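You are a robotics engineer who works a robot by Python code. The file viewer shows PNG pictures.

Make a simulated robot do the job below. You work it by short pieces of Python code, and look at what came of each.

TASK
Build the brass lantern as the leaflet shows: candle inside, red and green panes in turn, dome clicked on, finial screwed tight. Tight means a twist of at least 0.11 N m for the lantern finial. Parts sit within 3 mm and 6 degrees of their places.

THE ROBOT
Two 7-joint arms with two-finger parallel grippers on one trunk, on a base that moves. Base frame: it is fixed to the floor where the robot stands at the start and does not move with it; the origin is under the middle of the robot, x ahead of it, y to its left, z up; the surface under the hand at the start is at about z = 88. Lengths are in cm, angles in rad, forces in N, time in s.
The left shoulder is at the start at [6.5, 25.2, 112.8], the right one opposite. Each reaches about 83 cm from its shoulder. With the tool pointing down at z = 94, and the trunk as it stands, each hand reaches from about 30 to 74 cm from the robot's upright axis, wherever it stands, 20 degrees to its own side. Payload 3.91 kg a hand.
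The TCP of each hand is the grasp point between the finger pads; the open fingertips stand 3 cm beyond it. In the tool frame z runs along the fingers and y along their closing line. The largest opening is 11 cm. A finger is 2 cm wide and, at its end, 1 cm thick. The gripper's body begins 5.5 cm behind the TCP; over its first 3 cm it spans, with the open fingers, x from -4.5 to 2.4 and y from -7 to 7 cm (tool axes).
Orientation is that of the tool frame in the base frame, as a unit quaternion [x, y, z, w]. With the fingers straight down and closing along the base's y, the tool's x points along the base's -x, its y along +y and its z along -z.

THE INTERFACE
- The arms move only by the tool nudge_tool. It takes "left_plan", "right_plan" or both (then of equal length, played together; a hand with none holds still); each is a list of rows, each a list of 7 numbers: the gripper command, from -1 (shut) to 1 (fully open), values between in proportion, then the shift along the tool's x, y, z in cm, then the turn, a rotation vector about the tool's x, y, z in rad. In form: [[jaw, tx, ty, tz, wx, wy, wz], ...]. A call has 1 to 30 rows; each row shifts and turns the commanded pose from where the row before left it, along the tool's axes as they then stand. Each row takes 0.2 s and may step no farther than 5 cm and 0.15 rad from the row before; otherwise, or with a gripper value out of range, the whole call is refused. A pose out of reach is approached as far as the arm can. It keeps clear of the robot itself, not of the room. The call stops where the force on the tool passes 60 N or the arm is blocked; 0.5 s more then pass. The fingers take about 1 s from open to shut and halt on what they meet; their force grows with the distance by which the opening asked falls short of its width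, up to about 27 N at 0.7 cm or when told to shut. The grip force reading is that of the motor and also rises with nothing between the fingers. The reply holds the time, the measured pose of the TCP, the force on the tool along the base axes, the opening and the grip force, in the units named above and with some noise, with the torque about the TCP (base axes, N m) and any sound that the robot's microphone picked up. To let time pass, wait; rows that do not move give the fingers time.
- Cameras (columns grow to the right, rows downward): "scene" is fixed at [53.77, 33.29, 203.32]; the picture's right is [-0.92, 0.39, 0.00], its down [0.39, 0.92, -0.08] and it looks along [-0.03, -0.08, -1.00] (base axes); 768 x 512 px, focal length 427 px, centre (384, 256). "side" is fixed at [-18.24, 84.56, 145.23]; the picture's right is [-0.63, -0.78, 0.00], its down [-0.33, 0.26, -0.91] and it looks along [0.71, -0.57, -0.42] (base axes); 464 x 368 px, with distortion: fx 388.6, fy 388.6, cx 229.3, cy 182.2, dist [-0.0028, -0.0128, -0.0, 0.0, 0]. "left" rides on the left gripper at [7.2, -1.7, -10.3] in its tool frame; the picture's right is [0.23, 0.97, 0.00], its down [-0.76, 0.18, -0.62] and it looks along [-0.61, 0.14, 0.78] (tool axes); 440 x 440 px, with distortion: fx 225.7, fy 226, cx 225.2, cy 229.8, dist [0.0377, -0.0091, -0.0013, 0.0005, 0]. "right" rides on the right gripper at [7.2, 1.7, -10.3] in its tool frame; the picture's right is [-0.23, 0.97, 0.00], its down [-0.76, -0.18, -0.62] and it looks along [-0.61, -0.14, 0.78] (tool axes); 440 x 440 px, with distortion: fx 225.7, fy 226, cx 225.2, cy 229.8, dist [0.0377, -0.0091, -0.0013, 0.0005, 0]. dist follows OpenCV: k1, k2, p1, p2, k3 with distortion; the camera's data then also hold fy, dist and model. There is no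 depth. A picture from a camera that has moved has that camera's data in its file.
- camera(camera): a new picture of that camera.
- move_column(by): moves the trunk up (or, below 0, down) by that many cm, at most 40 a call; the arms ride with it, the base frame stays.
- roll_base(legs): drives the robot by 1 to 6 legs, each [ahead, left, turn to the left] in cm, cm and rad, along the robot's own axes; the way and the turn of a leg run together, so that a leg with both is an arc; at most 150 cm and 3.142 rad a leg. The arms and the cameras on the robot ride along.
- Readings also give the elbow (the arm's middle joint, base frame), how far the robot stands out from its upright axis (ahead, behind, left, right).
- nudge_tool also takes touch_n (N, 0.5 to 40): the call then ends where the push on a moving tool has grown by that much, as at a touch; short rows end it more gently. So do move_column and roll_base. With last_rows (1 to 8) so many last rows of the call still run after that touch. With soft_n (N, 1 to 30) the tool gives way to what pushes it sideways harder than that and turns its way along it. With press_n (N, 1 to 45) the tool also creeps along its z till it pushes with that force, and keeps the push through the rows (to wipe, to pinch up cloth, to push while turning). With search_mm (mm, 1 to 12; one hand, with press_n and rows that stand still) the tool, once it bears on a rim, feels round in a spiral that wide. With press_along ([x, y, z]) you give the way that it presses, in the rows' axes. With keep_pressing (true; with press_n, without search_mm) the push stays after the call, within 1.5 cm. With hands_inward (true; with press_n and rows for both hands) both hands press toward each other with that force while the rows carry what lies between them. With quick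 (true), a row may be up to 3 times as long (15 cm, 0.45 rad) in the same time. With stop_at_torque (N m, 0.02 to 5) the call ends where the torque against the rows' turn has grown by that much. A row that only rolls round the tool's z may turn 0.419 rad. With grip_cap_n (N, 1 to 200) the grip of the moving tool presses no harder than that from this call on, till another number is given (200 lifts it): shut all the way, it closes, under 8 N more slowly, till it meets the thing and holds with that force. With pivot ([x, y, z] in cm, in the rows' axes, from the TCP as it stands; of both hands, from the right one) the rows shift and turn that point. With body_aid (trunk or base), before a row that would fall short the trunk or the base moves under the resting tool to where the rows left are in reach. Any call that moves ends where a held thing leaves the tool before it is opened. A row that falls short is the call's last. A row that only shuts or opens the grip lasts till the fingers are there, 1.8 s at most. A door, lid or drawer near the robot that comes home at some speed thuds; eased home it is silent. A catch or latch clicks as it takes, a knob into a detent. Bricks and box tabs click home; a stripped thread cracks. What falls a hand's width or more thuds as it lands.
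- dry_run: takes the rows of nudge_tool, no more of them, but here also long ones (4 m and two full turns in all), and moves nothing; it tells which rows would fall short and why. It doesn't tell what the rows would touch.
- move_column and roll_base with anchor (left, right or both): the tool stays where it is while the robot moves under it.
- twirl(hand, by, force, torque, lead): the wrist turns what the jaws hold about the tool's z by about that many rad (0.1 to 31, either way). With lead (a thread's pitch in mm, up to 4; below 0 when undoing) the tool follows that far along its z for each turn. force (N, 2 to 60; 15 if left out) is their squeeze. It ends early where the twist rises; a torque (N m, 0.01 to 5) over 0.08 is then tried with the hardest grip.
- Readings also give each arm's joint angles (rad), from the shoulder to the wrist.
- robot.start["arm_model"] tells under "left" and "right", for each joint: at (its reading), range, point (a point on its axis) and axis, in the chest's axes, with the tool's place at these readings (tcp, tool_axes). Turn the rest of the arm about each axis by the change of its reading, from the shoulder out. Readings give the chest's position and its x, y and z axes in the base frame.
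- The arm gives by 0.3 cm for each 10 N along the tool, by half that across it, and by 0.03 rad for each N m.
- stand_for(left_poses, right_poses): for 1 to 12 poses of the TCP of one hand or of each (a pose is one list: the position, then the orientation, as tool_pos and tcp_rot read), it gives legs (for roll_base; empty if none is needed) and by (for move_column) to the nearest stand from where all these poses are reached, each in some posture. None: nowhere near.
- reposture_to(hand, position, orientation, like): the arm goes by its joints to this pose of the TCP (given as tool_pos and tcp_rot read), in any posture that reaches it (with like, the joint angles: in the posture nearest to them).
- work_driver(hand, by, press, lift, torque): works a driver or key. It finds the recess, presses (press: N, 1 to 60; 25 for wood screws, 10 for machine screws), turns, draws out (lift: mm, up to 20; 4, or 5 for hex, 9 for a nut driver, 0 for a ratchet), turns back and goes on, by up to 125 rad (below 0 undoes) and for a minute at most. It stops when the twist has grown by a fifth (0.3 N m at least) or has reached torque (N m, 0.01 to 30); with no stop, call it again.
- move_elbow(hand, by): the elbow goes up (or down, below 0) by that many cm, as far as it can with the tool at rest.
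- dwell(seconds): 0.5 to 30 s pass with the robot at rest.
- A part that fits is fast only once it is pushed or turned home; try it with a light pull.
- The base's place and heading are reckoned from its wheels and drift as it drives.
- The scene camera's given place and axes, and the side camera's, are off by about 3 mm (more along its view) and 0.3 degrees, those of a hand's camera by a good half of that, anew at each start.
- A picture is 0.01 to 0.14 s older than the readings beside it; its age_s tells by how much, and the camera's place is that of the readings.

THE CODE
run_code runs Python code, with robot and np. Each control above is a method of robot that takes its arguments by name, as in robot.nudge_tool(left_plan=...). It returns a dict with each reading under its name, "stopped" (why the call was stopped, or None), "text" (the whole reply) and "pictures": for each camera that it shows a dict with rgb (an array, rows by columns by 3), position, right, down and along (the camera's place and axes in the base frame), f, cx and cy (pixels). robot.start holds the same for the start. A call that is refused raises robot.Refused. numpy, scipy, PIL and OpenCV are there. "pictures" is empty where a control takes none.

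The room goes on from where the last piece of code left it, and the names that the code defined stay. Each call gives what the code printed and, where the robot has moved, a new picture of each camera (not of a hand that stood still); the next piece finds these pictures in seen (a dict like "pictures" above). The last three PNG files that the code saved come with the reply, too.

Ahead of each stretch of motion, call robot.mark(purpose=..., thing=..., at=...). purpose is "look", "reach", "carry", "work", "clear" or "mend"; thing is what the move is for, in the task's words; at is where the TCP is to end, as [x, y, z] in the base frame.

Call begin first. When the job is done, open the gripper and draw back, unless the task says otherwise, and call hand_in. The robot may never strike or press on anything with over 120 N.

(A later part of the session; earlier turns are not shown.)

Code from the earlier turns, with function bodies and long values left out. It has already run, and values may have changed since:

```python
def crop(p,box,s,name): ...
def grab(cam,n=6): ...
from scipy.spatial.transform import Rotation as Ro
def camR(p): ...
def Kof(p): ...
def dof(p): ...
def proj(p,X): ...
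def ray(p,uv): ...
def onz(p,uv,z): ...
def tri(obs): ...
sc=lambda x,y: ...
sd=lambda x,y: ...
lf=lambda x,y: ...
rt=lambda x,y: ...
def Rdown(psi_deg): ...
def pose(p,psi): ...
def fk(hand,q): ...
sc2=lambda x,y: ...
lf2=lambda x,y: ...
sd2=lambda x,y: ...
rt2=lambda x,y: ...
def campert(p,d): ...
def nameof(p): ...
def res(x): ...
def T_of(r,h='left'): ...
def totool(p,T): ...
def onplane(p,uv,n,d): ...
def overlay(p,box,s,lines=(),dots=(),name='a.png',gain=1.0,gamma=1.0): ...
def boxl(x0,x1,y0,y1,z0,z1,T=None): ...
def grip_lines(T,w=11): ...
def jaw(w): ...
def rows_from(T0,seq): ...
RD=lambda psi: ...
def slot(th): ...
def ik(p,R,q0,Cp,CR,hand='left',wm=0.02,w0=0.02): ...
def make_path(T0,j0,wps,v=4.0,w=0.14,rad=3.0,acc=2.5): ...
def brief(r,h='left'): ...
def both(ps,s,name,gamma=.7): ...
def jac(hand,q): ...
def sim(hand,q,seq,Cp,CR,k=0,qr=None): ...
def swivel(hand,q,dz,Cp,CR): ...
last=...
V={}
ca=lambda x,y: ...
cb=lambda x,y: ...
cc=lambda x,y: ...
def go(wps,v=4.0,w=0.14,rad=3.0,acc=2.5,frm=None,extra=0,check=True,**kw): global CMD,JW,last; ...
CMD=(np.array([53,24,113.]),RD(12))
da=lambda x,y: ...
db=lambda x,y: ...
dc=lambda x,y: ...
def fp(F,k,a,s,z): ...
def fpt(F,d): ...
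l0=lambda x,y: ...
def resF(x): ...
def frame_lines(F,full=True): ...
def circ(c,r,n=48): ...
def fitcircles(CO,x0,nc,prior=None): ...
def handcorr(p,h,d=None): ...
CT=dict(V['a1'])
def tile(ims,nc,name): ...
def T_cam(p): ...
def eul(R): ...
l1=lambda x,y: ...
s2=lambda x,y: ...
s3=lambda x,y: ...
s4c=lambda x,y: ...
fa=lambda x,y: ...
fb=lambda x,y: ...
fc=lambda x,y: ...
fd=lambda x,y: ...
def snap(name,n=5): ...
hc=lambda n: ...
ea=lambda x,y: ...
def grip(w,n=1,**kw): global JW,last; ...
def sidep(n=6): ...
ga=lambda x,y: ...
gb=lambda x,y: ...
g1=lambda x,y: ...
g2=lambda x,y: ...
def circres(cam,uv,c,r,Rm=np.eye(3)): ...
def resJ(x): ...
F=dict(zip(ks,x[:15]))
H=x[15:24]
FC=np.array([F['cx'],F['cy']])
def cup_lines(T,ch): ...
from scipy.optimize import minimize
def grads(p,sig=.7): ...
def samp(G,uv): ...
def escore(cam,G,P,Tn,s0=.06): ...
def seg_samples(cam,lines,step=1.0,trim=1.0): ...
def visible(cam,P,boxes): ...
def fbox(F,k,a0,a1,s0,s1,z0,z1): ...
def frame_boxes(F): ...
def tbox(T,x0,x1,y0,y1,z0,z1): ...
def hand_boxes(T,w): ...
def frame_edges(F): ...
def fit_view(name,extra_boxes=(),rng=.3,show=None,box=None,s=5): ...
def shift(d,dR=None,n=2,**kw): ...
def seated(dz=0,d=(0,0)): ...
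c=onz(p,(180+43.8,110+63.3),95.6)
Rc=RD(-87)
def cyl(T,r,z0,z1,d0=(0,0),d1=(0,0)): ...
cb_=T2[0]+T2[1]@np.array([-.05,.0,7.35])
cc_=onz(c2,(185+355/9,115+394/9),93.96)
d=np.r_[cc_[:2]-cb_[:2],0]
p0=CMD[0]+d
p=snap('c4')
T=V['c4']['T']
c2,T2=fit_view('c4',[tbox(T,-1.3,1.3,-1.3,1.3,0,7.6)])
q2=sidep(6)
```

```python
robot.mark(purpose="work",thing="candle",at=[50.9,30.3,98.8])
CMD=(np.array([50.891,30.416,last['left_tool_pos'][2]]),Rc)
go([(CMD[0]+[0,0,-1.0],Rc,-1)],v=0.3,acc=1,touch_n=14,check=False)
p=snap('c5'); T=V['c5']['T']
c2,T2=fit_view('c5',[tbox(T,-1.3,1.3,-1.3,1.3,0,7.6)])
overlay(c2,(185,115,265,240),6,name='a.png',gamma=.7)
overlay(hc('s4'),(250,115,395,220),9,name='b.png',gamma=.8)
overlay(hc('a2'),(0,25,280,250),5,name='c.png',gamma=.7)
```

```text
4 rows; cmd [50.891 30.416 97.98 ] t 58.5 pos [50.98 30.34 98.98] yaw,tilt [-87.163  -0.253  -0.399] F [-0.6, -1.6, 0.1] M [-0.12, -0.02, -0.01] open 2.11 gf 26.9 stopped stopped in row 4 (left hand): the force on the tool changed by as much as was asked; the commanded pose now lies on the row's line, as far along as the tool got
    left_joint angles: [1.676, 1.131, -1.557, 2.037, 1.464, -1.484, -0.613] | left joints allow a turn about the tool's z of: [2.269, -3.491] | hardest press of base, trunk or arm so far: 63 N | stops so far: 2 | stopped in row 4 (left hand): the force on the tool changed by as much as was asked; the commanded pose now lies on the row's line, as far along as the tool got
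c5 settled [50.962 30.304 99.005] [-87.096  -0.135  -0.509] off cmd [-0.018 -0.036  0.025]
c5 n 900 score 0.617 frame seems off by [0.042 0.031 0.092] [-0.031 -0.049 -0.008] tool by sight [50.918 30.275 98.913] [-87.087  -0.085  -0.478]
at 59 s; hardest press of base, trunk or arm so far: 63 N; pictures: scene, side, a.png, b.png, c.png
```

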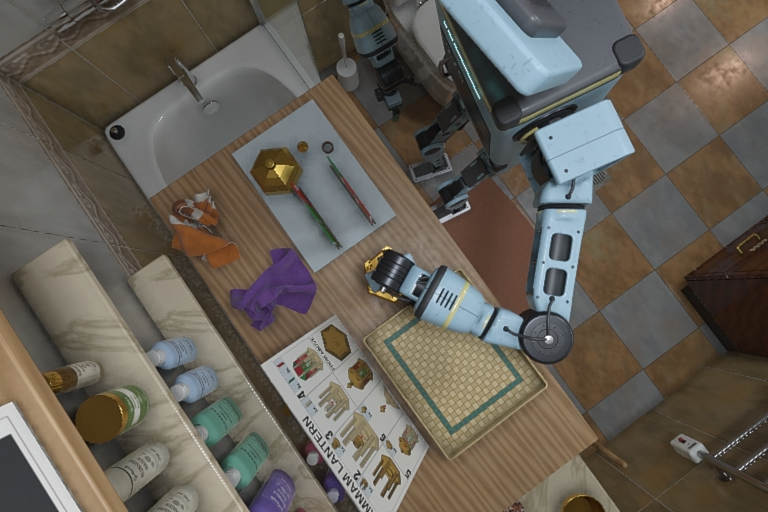

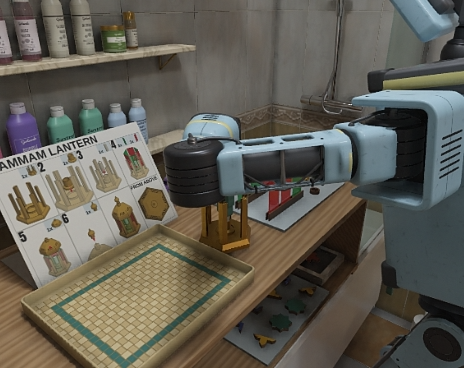

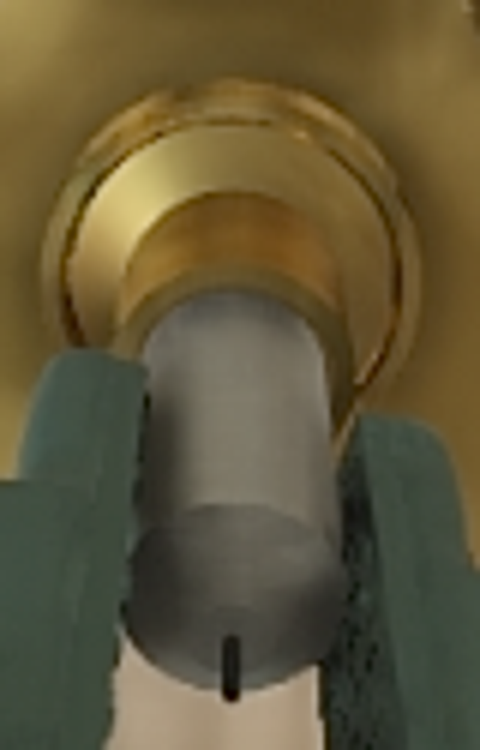

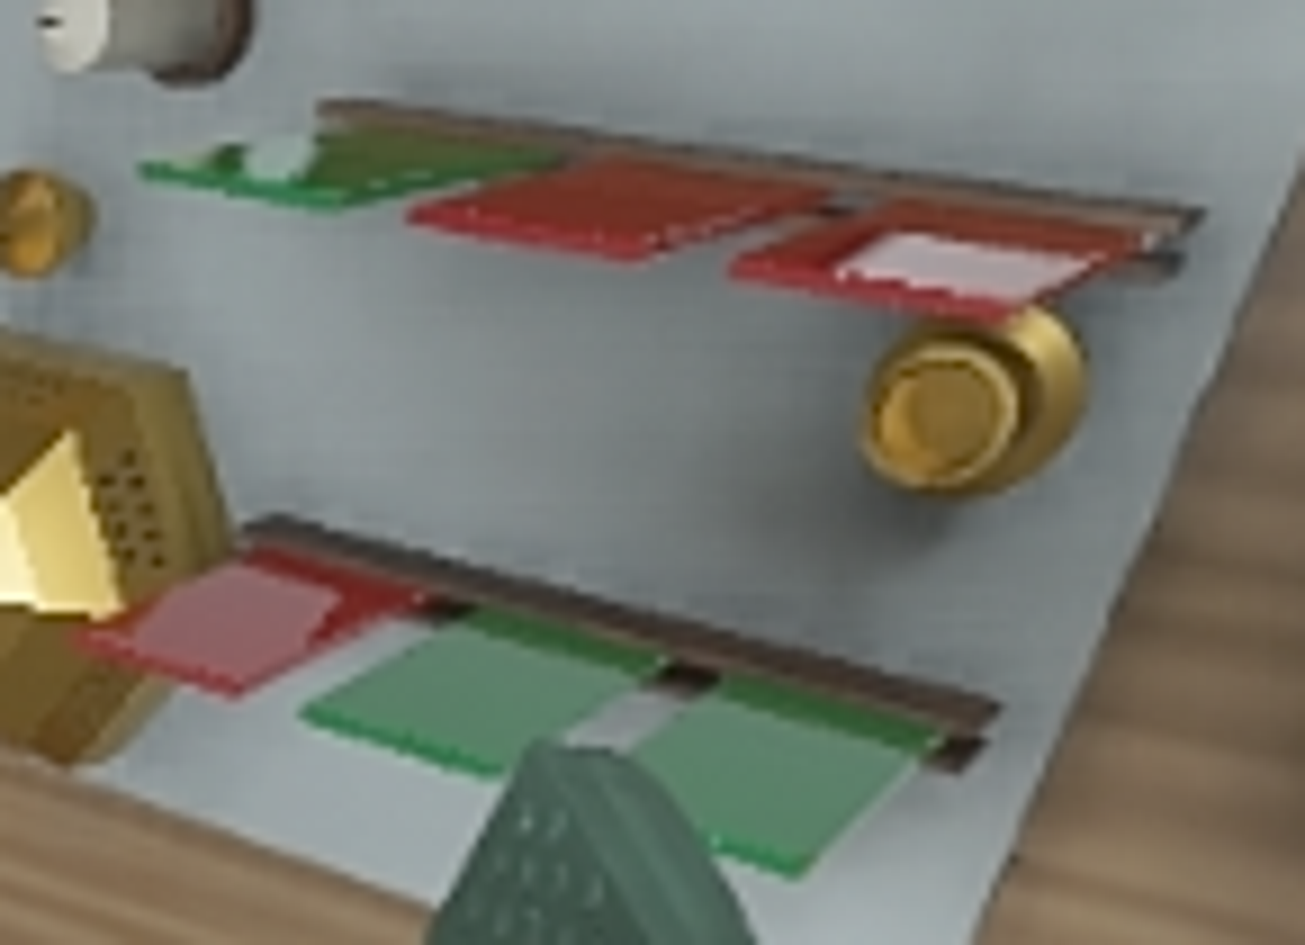

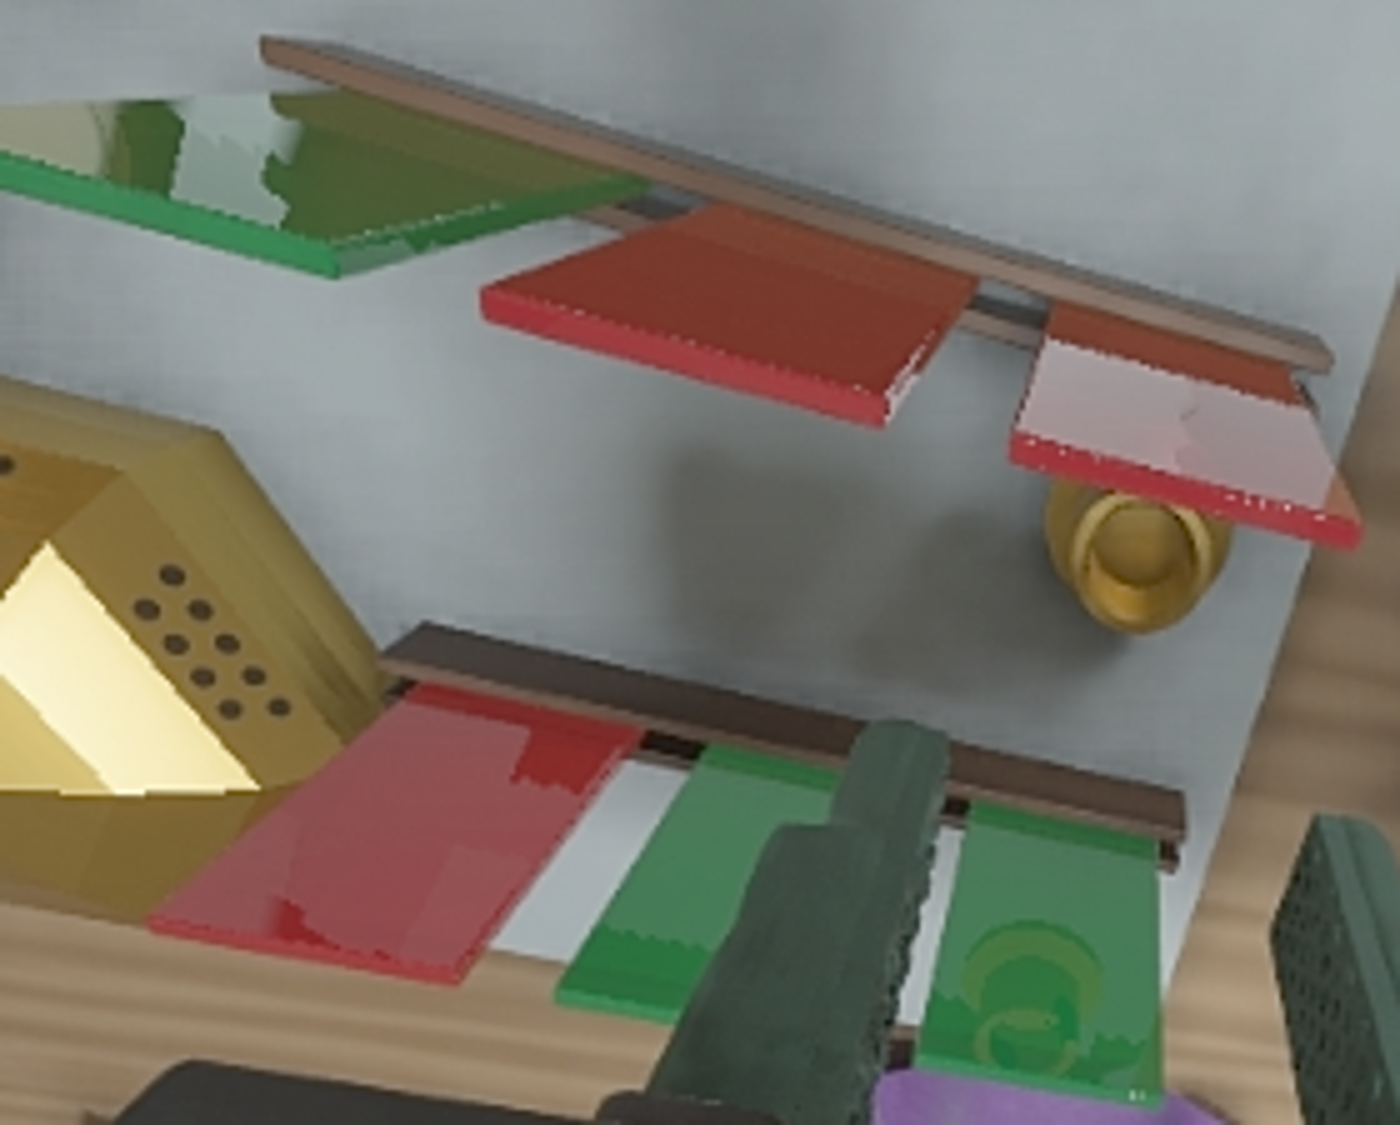

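```python
ca2,_=fit_view('a2'); ha=lambda x,y:np.array([x/5,25+y/5])
zt=100.95
PT={}
for nm,a,b in [('A1',ha(1012,446),ha(1360,533)),('A2',ha(481,302),ha(885,413)),('B3',ha(148,922),ha(460,976)),('B1',ha(912,1062),ha(1163,1101))]:
    A_,B_=onz(ca2,a,zt),onz(ca2,b,zt); PT[nm]=(A_+B_)/2; print(nm,PT[nm],np.linalg.norm(A_-B_),np.degrees(np.arctan2(*(B_-A_)[1::-1])))
tdir=np.array([np.cos(np.radians(102.4)),np.sin(np.radians(102.4)),0]); ndir=np.array([tdir[1],-tdir[0],0])
PT['A3']=onz(ca2,ha(335,262),zt)-2.5*tdir; PT['B2']=onz(ca2,ha(555,996),zt)+2.5*tdir
for k,v in PT.items(): print(k,v,v@ndir,v@tdir)
for nm,uv in [('A near in',ha(1000,289)),('A far in',ha(1000,316)),('A far out',ha(1000,335)),('B near in',ha(1170,838)),('B far out',ha(1170,873))]: print(nm,[round(float(onz(ca2,uv,z)@ndir),2) for z in(90.2,90.6,91)])
ca1,_=fit_view('a1')
print('rack end',tri([(ca1,cc(1190,262)),(ca2,ha(1328,373))]),tri([(ca1,cc(1190,262)),(ca2,ha(1328,373))])[0]@ndir)
robot.mark(purpose="clear",thing="candle",at=[50.9,30.3,107])
CMD=(np.array([50.891,30.416,last['left_tool_pos'][2]]),Rc)
grip(3.0)
robot.mark(purpose="reach",thing="red pane",at=[float(PT['A1'][0]),float(PT['A1'][1]),100.6])
RP=RD(-77.6)
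go([([50.9,30.35,107.2],Rc,jaw(3.0),2),(np.r_[PT['A1'][:2],106.3],RP,jaw(2.4))],v=3.8,acc=3,extra=1)
p=snap('d1'); overlay(p,(60,40,400,280),4,name='a.png',gamma=.7)
```

```text
a2 n 607 score 0.584 frame seems off by [ 0.003 -0.114 -0.036] [ 0.064 -0.107 -0.125] tool by sight [ 54.053  13.867 107.548] [12.641  0.094 -0.178]
A1 [ 50.566  12.939 100.95 ] 4.927107099270159 103.15038292835091
A2 [ 52.045   6.481 100.95 ] 4.9531172092436115 102.56905462844384
B3 [ 64.165   2.464 100.95 ] 4.993018281855262 102.86226392768222
B1 [ 61.372  15.336 100.95 ] 5.014835531579584 104.13941112794058
A1 [ 50.566  12.939 100.95 ] 52.16455346090761 1.7790907080395277
A2 [ 52.045   6.481 100.95 ] 52.222544132645396 -4.846414744833
B3 [ 64.165   2.464 100.95 ] 63.197290057245105 -11.372343264147938
B1 [ 61.372  15.336 100.95 ] 63.233568978094254 1.7998676258874073
A3 [ 53.485   0.016 100.95 ] 52.24092862177746 -11.469202088745297
B2 [ 62.797   8.93  100.95 ] 63.25002924527283 -4.763340941512692
A near in [51.81, 51.77, 51.72]
A far in [52.27, 52.21, 52.16]
A far out [52.59, 52.53, 52.47]
B near in [63.08, 62.87, 62.66]
B far out [64.15, 63.92, 63.69]
a1 n 620 score 0.695 frame seems off by [0.007 0.032 0.032] [ 0.056  0.011 -0.066] tool by sight [ 52.998  24.031 112.984] [12.127  0.091 -0.182]
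rack end (array([49.243, 15.932, 91.164]), array([-0.052,  0.103,  0.047, -0.095])) 51.515123249052884
t 59.4 pos [50.89 30.53 98.78] yaw,tilt [-87.083  -0.241   0.087] F [0.0, 0.2, 0.7] M [0.0, -0.02, 0.01] open 2.99 gf 0.1 stopped None
    left_mean force: [-0.1, -0.28, -0.22] | left_joint angles: [1.674, 1.129, -1.559, 2.039, 1.457, -1.489, -0.607] | left joints allow a turn about the tool's z of: [2.269, -3.491] | hardest press of base, trunk or arm so far: 63 N | stops so far: 2
10 rows; cmd [ 50.566  12.939 106.3  ] t 61.9 pos [ 50.9   13.02 106.14] yaw,tilt [-77.66   -0.179  -0.144] F [-0.6, -0.5, 0.6] M [-0.02, -0.03, 0.0] open 2.4 gf 0.0 stopped None
    left_joint angles: [1.815, 0.665, -1.497, 2.014, 1.595, -1.635, -0.007] | left joints allow a turn about the tool's z of: [2.967, -2.967] | hardest press of base, trunk or arm so far: 63 N | stops so far: 2
d1 settled [ 50.782  12.882 106.128] [-77.615  -0.04   -0.167] off cmd [ 0.216 -0.057 -0.172]
at 62 s; hardest press of base, trunk or arm so far: 63 N; pictures: scene, left, side, a.png
```

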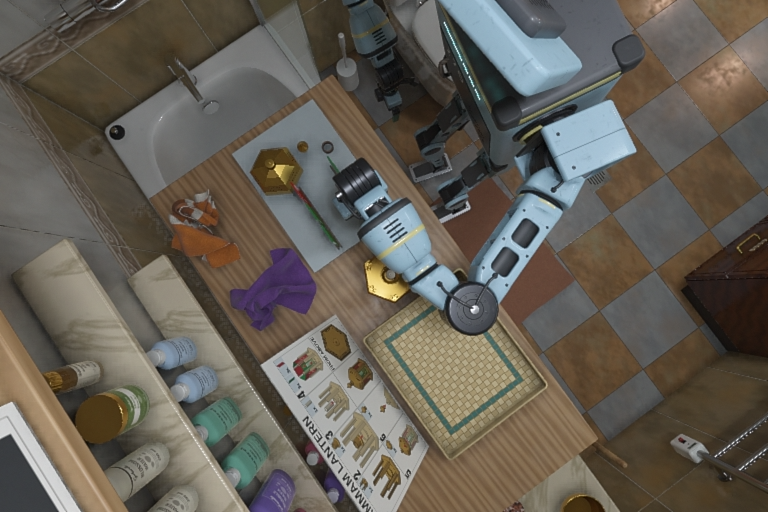

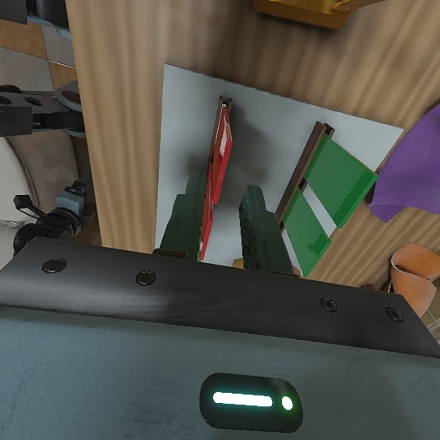

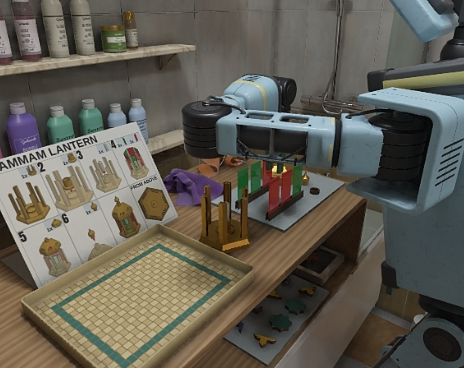

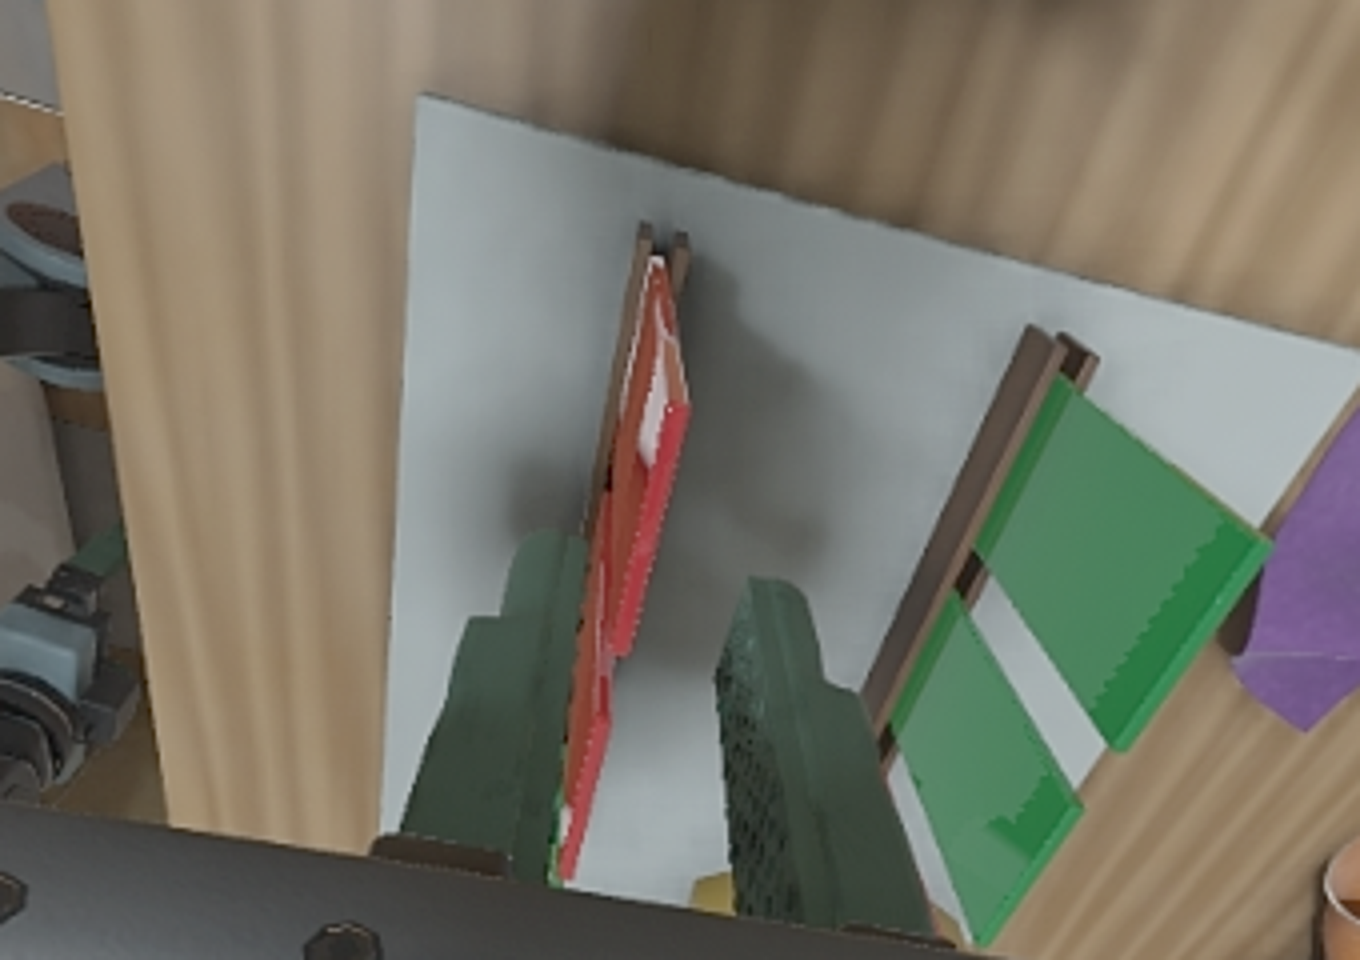

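```python
ia=lambda x,y:np.array([60+x/4,40+y/4])
nt=lambda X:np.array([X@ndir,X@tdir,X[2]])
for nm,o in [('A1 L',[(p,ia(679,404)),(ca2,ha(1360,533)),(ca1,cc(843,375))]),('A1 R',[(p,ia(622,655)),(ca2,ha(1012,446)),(ca1,cc(86,158))]),('B1 L',[(p,ia(1268,540)),(ca2,ha(1163,1101))]),('B1 R',[(p,ia(1120,753)),(ca2,ha(912,1062))])]:
    X,e=tri(o); print(nm,nt(X),e,nt(onz(p,o[0][1],100.95)))
print('rack A',nt(onz(p,ia(645,238),91.1)),nt(onz(p,ia(682,247),91.1)),'rack B',nt(onz(p,ia(1058,346),91.1)),nt(onz(p,ia(1095,358),91.1)))
print('mat',tri([(p,ia(418,94)),(ca2,np.array([110+750/4,20+12/4]))]))
```

```text
A1 L [ 52.166   4.288 100.773] [ 0.129  0.322  0.029 -0.072  0.36  -0.118] [ 52.136   4.359 100.95 ]
A1 R [ 52.197  -0.687 100.886] [-0.131  0.414  0.034 -0.224  0.285  0.21 ] [ 52.193  -0.607 100.95 ]
B1 L [ 63.232   4.338 100.818] [ 0.158  0.135  0.082 -0.296] [ 63.108   4.384 100.95 ]
B1 R [ 63.306  -0.704 100.866] [ 0.377  0.328  0.154 -0.583] [ 63.187  -0.626 100.95 ]
rack A [51.309  4.996 91.1  ] [52.232  5.018 91.1  ] rack B [62.314  5.014 91.1  ] [63.401  4.956 91.1  ]
mat (array([42.891, 15.83 , 88.461]), array([ 0.078,  0.022,  0.041, -0.048]))
at 62 s; hardest press of base, trunk or arm so far: 63 N; pictures: none, as the robot has not moved
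```

```python
def rackpos(nm,z): return ndir*{'A':51.82,'B':62.88}[nm[0]]+tdir*{'1':1.81,'2':-4.79,'3':-11.4}[nm[1]]+np.array([0,0,z])
AM_=(F['ao1']+F['ai2'])/2
def slotpos(k,z): return fp(F,k,AM_,0,z)
A0=np.degrees(F['a0']); print(A0)
PSI={0:A0-60,3:A0-60,2:A0-120,5:A0-120,1:A0,4:A0}
go([(rackpos('A1',100.6)-.1*ndir,RP,jaw(2.4))],v=1.8,acc=2.5,extra=1)
print(nt(np.array(last['left_tool_pos'])))
grip(0)
p=snap('d2'); overlay(p,(160,80,300,280),6,name='a.png',gamma=.7)
```

```text
16.04932413812026
6 rows; cmd [ 50.125  12.874 100.6  ] t 63.4 pos [ 50.36  12.94 100.73] yaw,tilt [-77.66   -0.179  -0.144] F [-0.5, -0.3, 0.0] M [-0.01, -0.01, 0.0] open 2.4 gf 0.0 stopped None
    left_joint angles: [1.716, 0.668, -1.555, 2.03, 1.471, -1.562, 0.003] | left joints allow a turn about the tool's z of: [2.967, -2.967] | hardest press of base, trunk or arm so far: 63 N | stops so far: 2
[ 51.964   1.824 100.73 ]
t 64.2 pos [ 50.37  12.94 100.72] yaw,tilt [-77.66   -0.179  -0.144] F [0.6, 0.4, 0.7] M [0.0, 0.01, -0.03] open 0.35 gf 27.5 stopped None
    left_mean force: [-0.04, -0.32, 0.3] | left_joint angles: [1.716, 0.668, -1.555, 2.03, 1.471, -1.562, 0.003] | left joints allow a turn about the tool's z of: [2.967, -2.967] | hardest press of base, trunk or arm so far: 63 N | stops so far: 2
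d2 settled [ 50.251  12.933 100.55 ] [-77.589  -0.185  -0.114] off cmd [ 0.126  0.059 -0.05 ]
at 64 s; hardest press of base, trunk or arm so far: 63 N; pictures: scene, left, side, a.png
```

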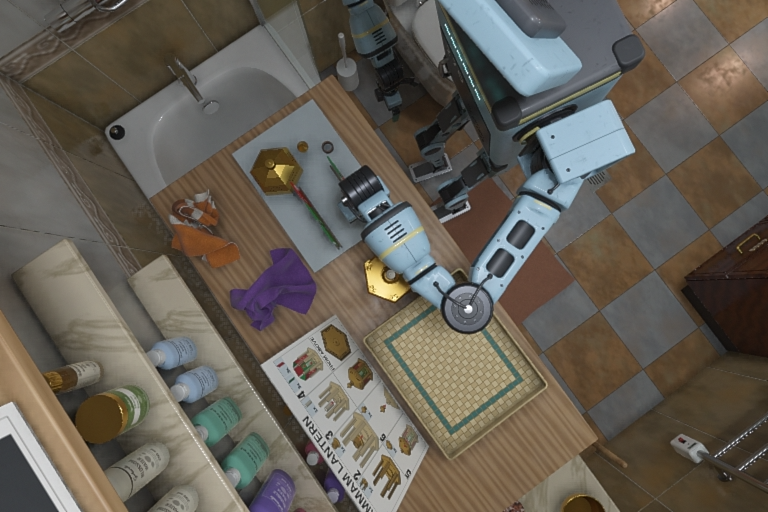

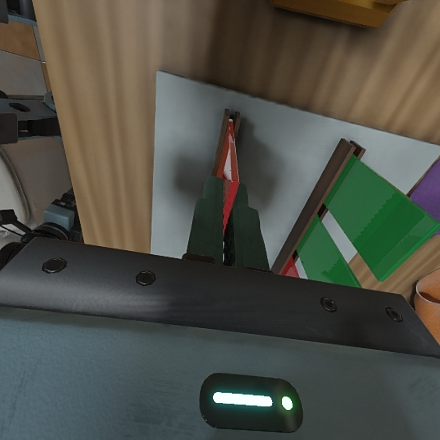

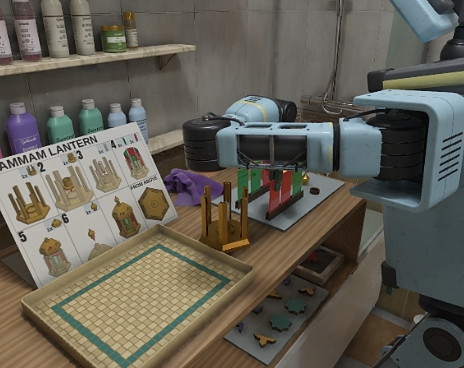

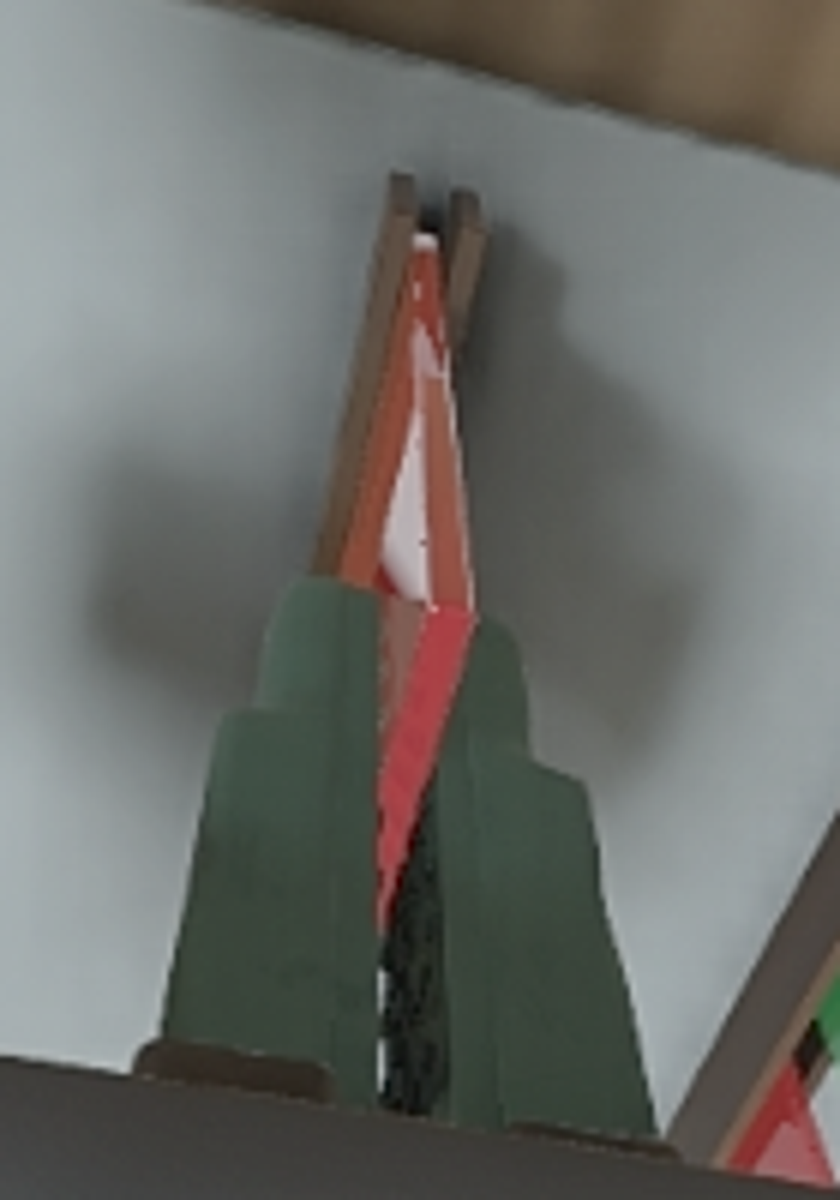

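```python
PW,PTH,PH=4.98,.4,12.4
def pane_T(T,pp):
    return T[0]+T[1]@np.array(pp[:3]),T[1]@Ro.from_rotvec(pp[3:]).as_matrix()
def pane_lines(T,pp): return boxl(-PW/2,PW/2,-PTH/2,PTH/2,0,PH,pane_T(T,pp))
placed=[]
def placed_boxes(): return [fbox(F,k,AM_-.25,AM_+.25,-2.5,2.5,F['zf'],F['zf']+PH) for k in placed]+[(np.r_[FC,95],np.eye(3),[1.3,1.3,4.4])]
def carry(k,col,v=3.6):
    robot.mark(purpose="carry",thing=col+" pane",at=[float(a) for a in slotpos(k,102.7)])
    R=RD(PSI[k]); s=CMD[0]
    go([(np.r_[s[:2],108],CMD[1],-1,0),(np.r_[s[:2],116.4],CMD[1],-1,4),(slotpos(k,116.4),R,-1,1),(slotpos(k,115.0),R,-1)],v=v,acc=4,extra=2)
carry(2,'red')
p=snap('d3'); T=V['d3']['T']
c2,T2=fit_view('d3',[tbox(T,-2.7,2.7,-.35,.35,-.5,12.4)]+placed_boxes())
pp=[0,0,-.25,0,0,0]
overlay(c2,(180,85,290,215),10,frame_lines(F,False)+[(l,(255,255,0)) for l in pane_lines(T2,pp)],name='a.png',gamma=.7)
overlay(c2,(195,100,260,195),14,name='b.png',gamma=.7)
q2=sidep(8); overlay(q2,(195,135,260,215),12,[(l,(255,255,0)) for l in pane_lines(T2,pp)],name='c.png',gamma=.6)
```

```text
15 rows; cmd [ 45.838  31.473 115.   ] t 67.3 pos [ 45.85  31.83 115.04] yaw,tilt [-103.809   -0.283   -0.361] F [-0.4, -0.9, -0.9] M [0.0, -0.05, 0.0] open 0.35 gf 27.1 stopped None
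    left_mean force: [-0.3, -0.01, -1.06] | left_joint angles: [1.888, 1.232, -1.274, 2.169, 1.798, -1.843, -0.843] | left joints allow a turn about the tool's z of: [2.094, -3.84] | hardest press of base, trunk or arm so far: 63 N | stops so far: 2
d3 settled [ 45.663  31.781 114.821] [-103.792   -0.13    -0.349] off cmd [-0.175  0.308 -0.179]
d3 n 440 score 0.667 frame seems off by [-0.005  0.111 -0.17 ] [-0.038  0.061  0.073] tool by sight [ 45.656  31.668 114.986] [-103.865   -0.191   -0.312]
at 67 s; hardest press of base, trunk or arm so far: 63 N; pictures: scene, left, side, a.png, b.png, c.png
```

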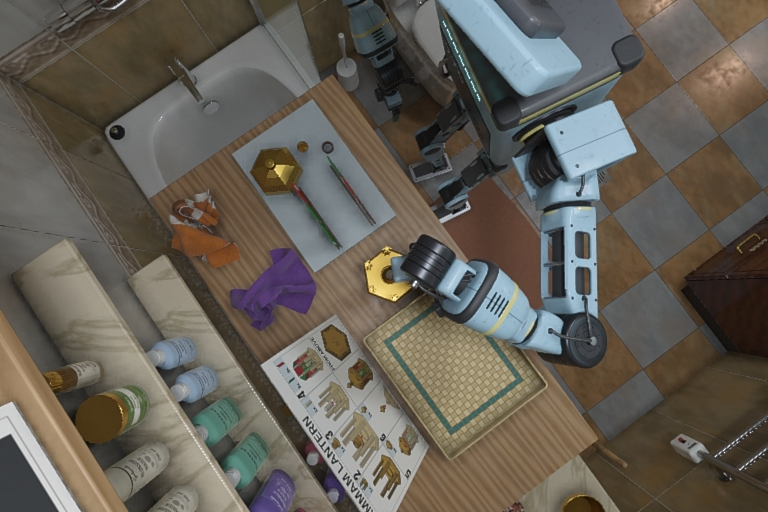

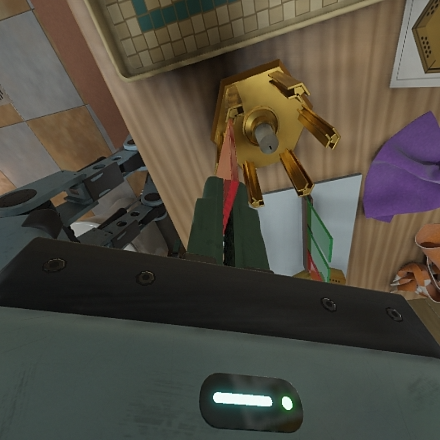

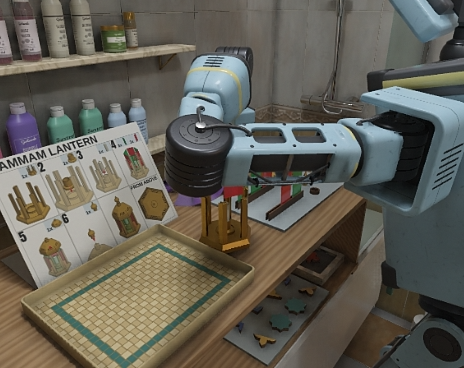

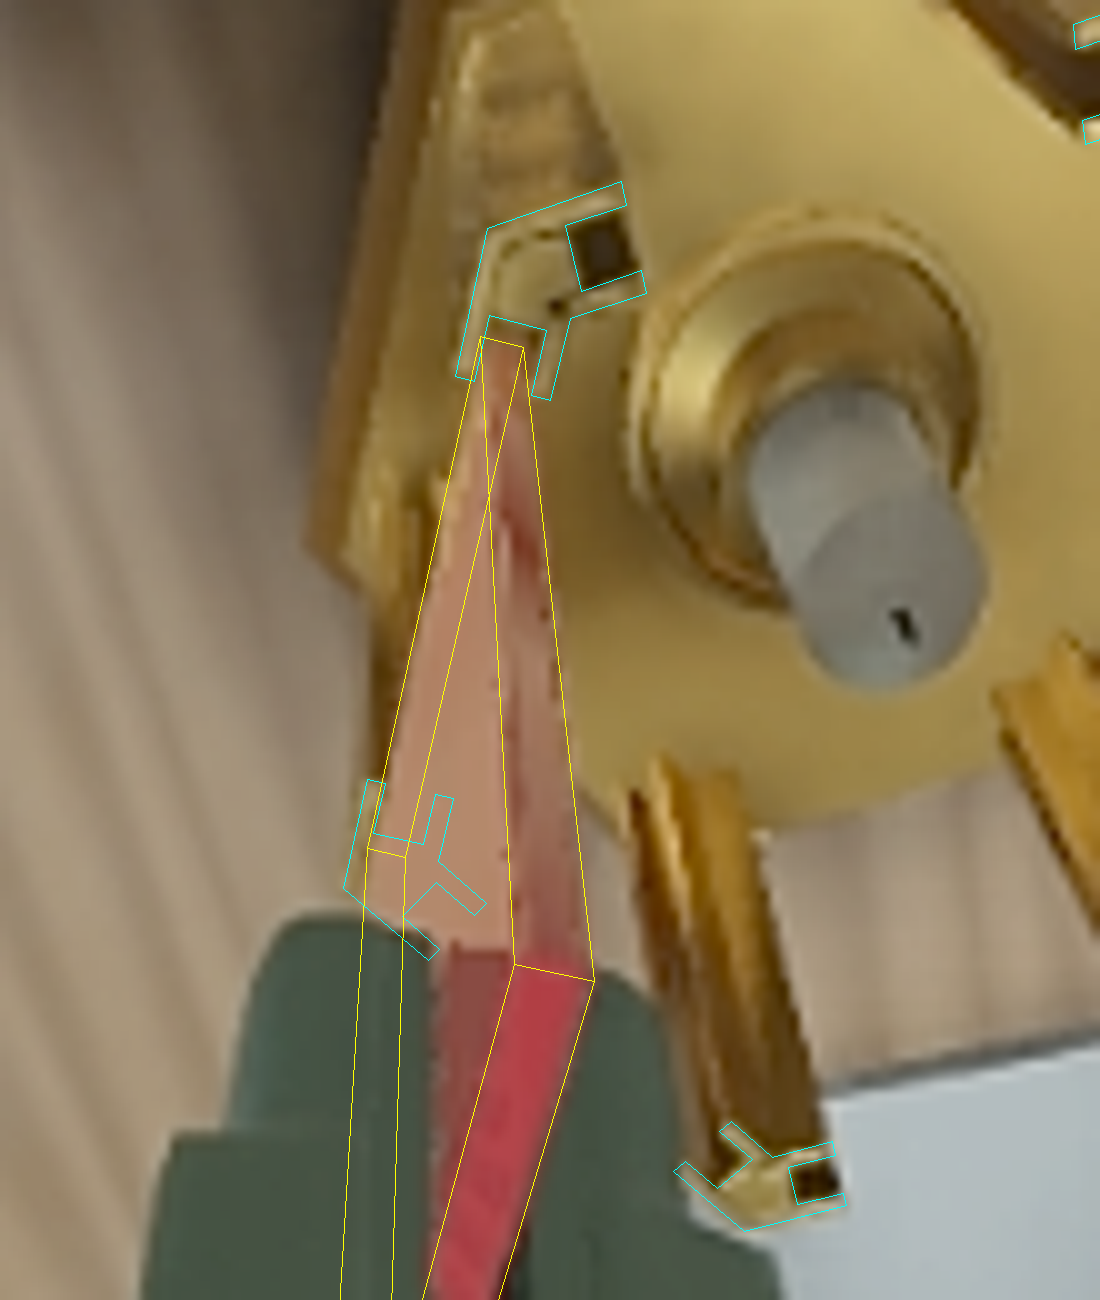

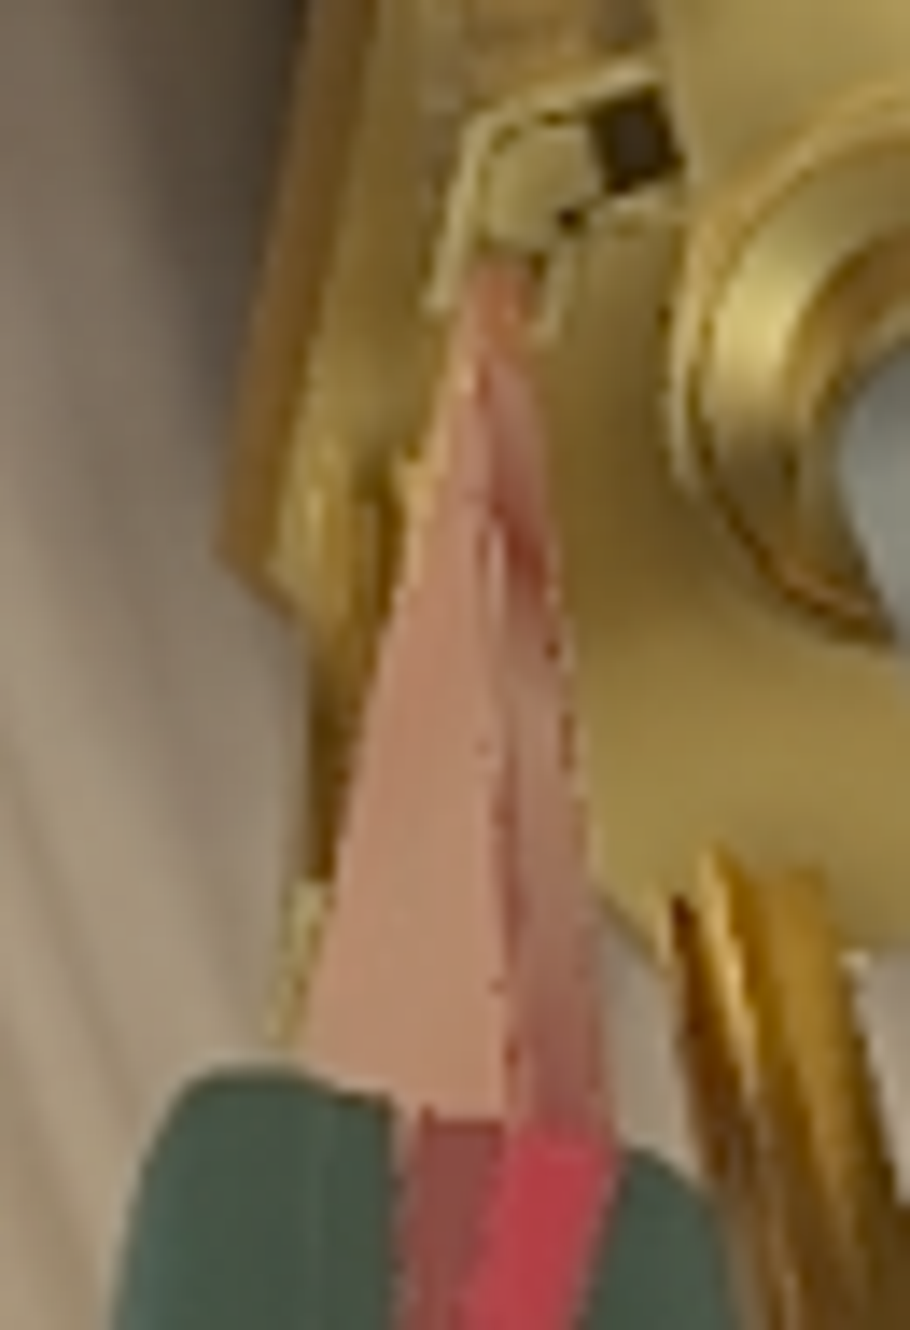

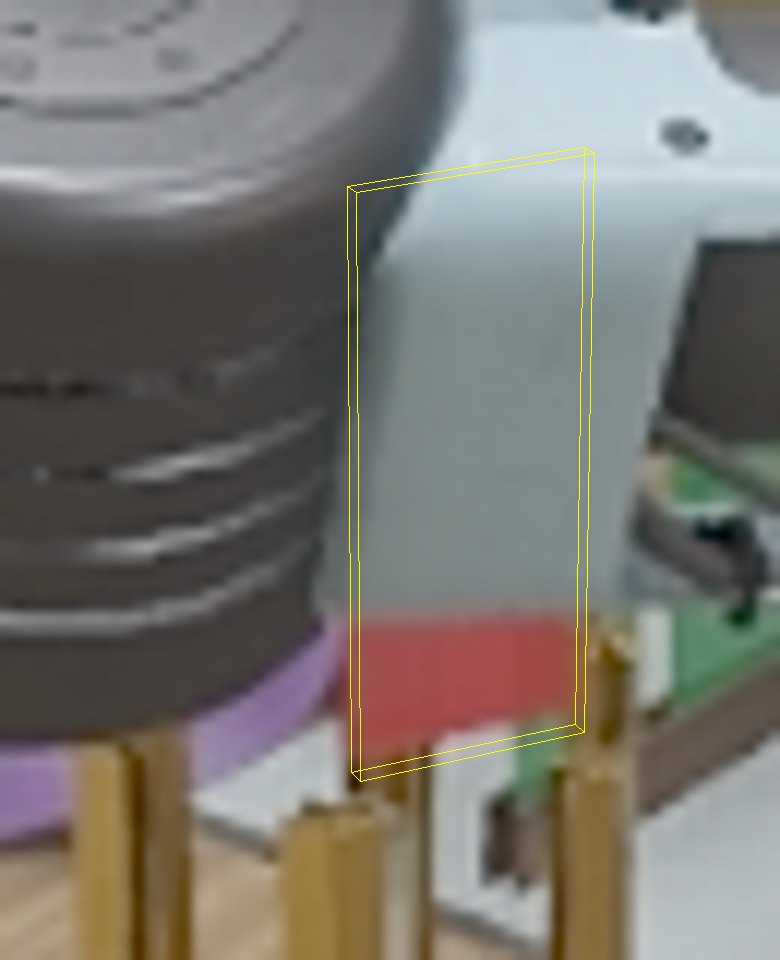

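```python
PH=11.95
def fit_pane(name,ztop=-.25):
    cam=handcorr(CT,H); cam['rgb']=V[name]['rgb']; cam['f32']=V[name]['f32']; G=grads(cam,.6)
    w,t=PW/2,PTH/2
    E=[(np.array([[w,-t,PH],[w,t,PH]]),.12),(np.array([[w,-t,PH],[-w,-t,PH]]),1.),(np.array([[w,t,PH],[w,t,0]]),1.),(np.array([[w,-t,0],[w,t,0]]),.3),(np.array([[w,-t,0],[.3,-t,0]]),1.5),(np.array([[w,t,0],[-1.2,t,0]]),1.5)]
    P,Tn=seg_samples(cam,[(l+[0,0,ztop],s) for l,s in E],trim=.7); P=P-[0,0,ztop]
    sc_=np.array([1,1,1,1/12,1/12,1/2.5])
    def cost(d):
        pp=d*sc_+[0,0,ztop,0,0,0]; Rr=Ro.from_rotvec(pp[3:]).as_matrix()
        return -escore(cam,G,P@Rr.T+pp[:3],Tn@Rr.T).sum()+.5*((d*sc_/[.2,.06,.12,.008,.008,.015])**2).sum()
    best=min((cost(np.array([a,b,0,c,e,0])),a,b,c,e) for a in np.arange(-.4,.41,.05) for b in(-.04,0,.04) for c in np.arange(-.2,.21,.05) for e in(-.1,0,.1))
    d=np.array([best[1],best[2],0,best[3],best[4],0])
    for it in range(2): d=minimize(cost,d,method='Nelder-Mead',options=dict(initial_simplex=d+np.r_[np.zeros((1,6)),np.eye(6)*.03],xatol=1e-3,fatol=1e-2)).x
    pp=d*sc_+[0,0,ztop,0,0,0]; print('pane in hand',pp[:3],np.degrees(pp[3:])); return pp
def pane_err(k,T2,pp):
    t,R=pane_T(T2,pp); th=F['a0']+np.pi/3*k+np.pi/6; n=np.array([np.cos(th),np.sin(th),0]); s=np.array([-n[1],n[0],0])
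    b=t+R@[0,0,PH]; c=slotpos(k,F['zt']); ye=np.degrees(np.arcsin(np.cross(n*np.sign(n@R[:,1]),R[:,1])[2]))
    print('bottom n,s,h',np.array([(b-c)@n,(b-c)@s,(b-c)[2]]),'top n,s',np.array([(t-c)@n,(t-c)@s]),'yaw err',round(ye,2))
    return b,R
def look_pane(name,k,ztop=-.25,pp=None):
    global c2,T2
    p=snap(name); T=V[name]['T']
    c2,T2=fit_view(name,[tbox(T,-2.8,2.8,-.35,.35,-.5,12.2)]+placed_boxes())
    if pp is None: pp=fit_pane(name,ztop)
    pane_err(k,T2,pp)
    tile([overlay(c2,(200,100,255,195),12,frame_lines(F,False)+[(l,(255,255,0)) for l in pane_lines(T2,pp)],name=None,gamma=.7),overlay(c2,(200,100,255,195),12,name=None,gamma=.7)],2,'a.png')
    return pp
pp=look_pane('d3',2)
overlay(q2,(205,180,255,215),16,[(l,(255,255,0)) for l in pane_lines(T2,pp)]+frame_lines(F,False),name='c.png',gamma=.6)
```

```text
d3 settled [ 45.663  31.781 114.821] [-103.792   -0.13    -0.349] off cmd [-0.175  0.308 -0.179]
d3 n 432 score 0.671 frame seems off by [-0.003  0.109 -0.176] [-0.032  0.048  0.064] tool by sight [ 45.657  31.67  114.994] [-103.856   -0.178   -0.318]
pane in hand [ 0.059  0.007 -0.256] [-0.023  0.282 -0.655]
bottom n,s,h [ 0.162 -0.211  1.308] top n,s [ 0.218 -0.208] yaw err 0.75
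at 67 s; hardest press of base, trunk or arm so far: 63 N; pictures: a.png, c.png
```

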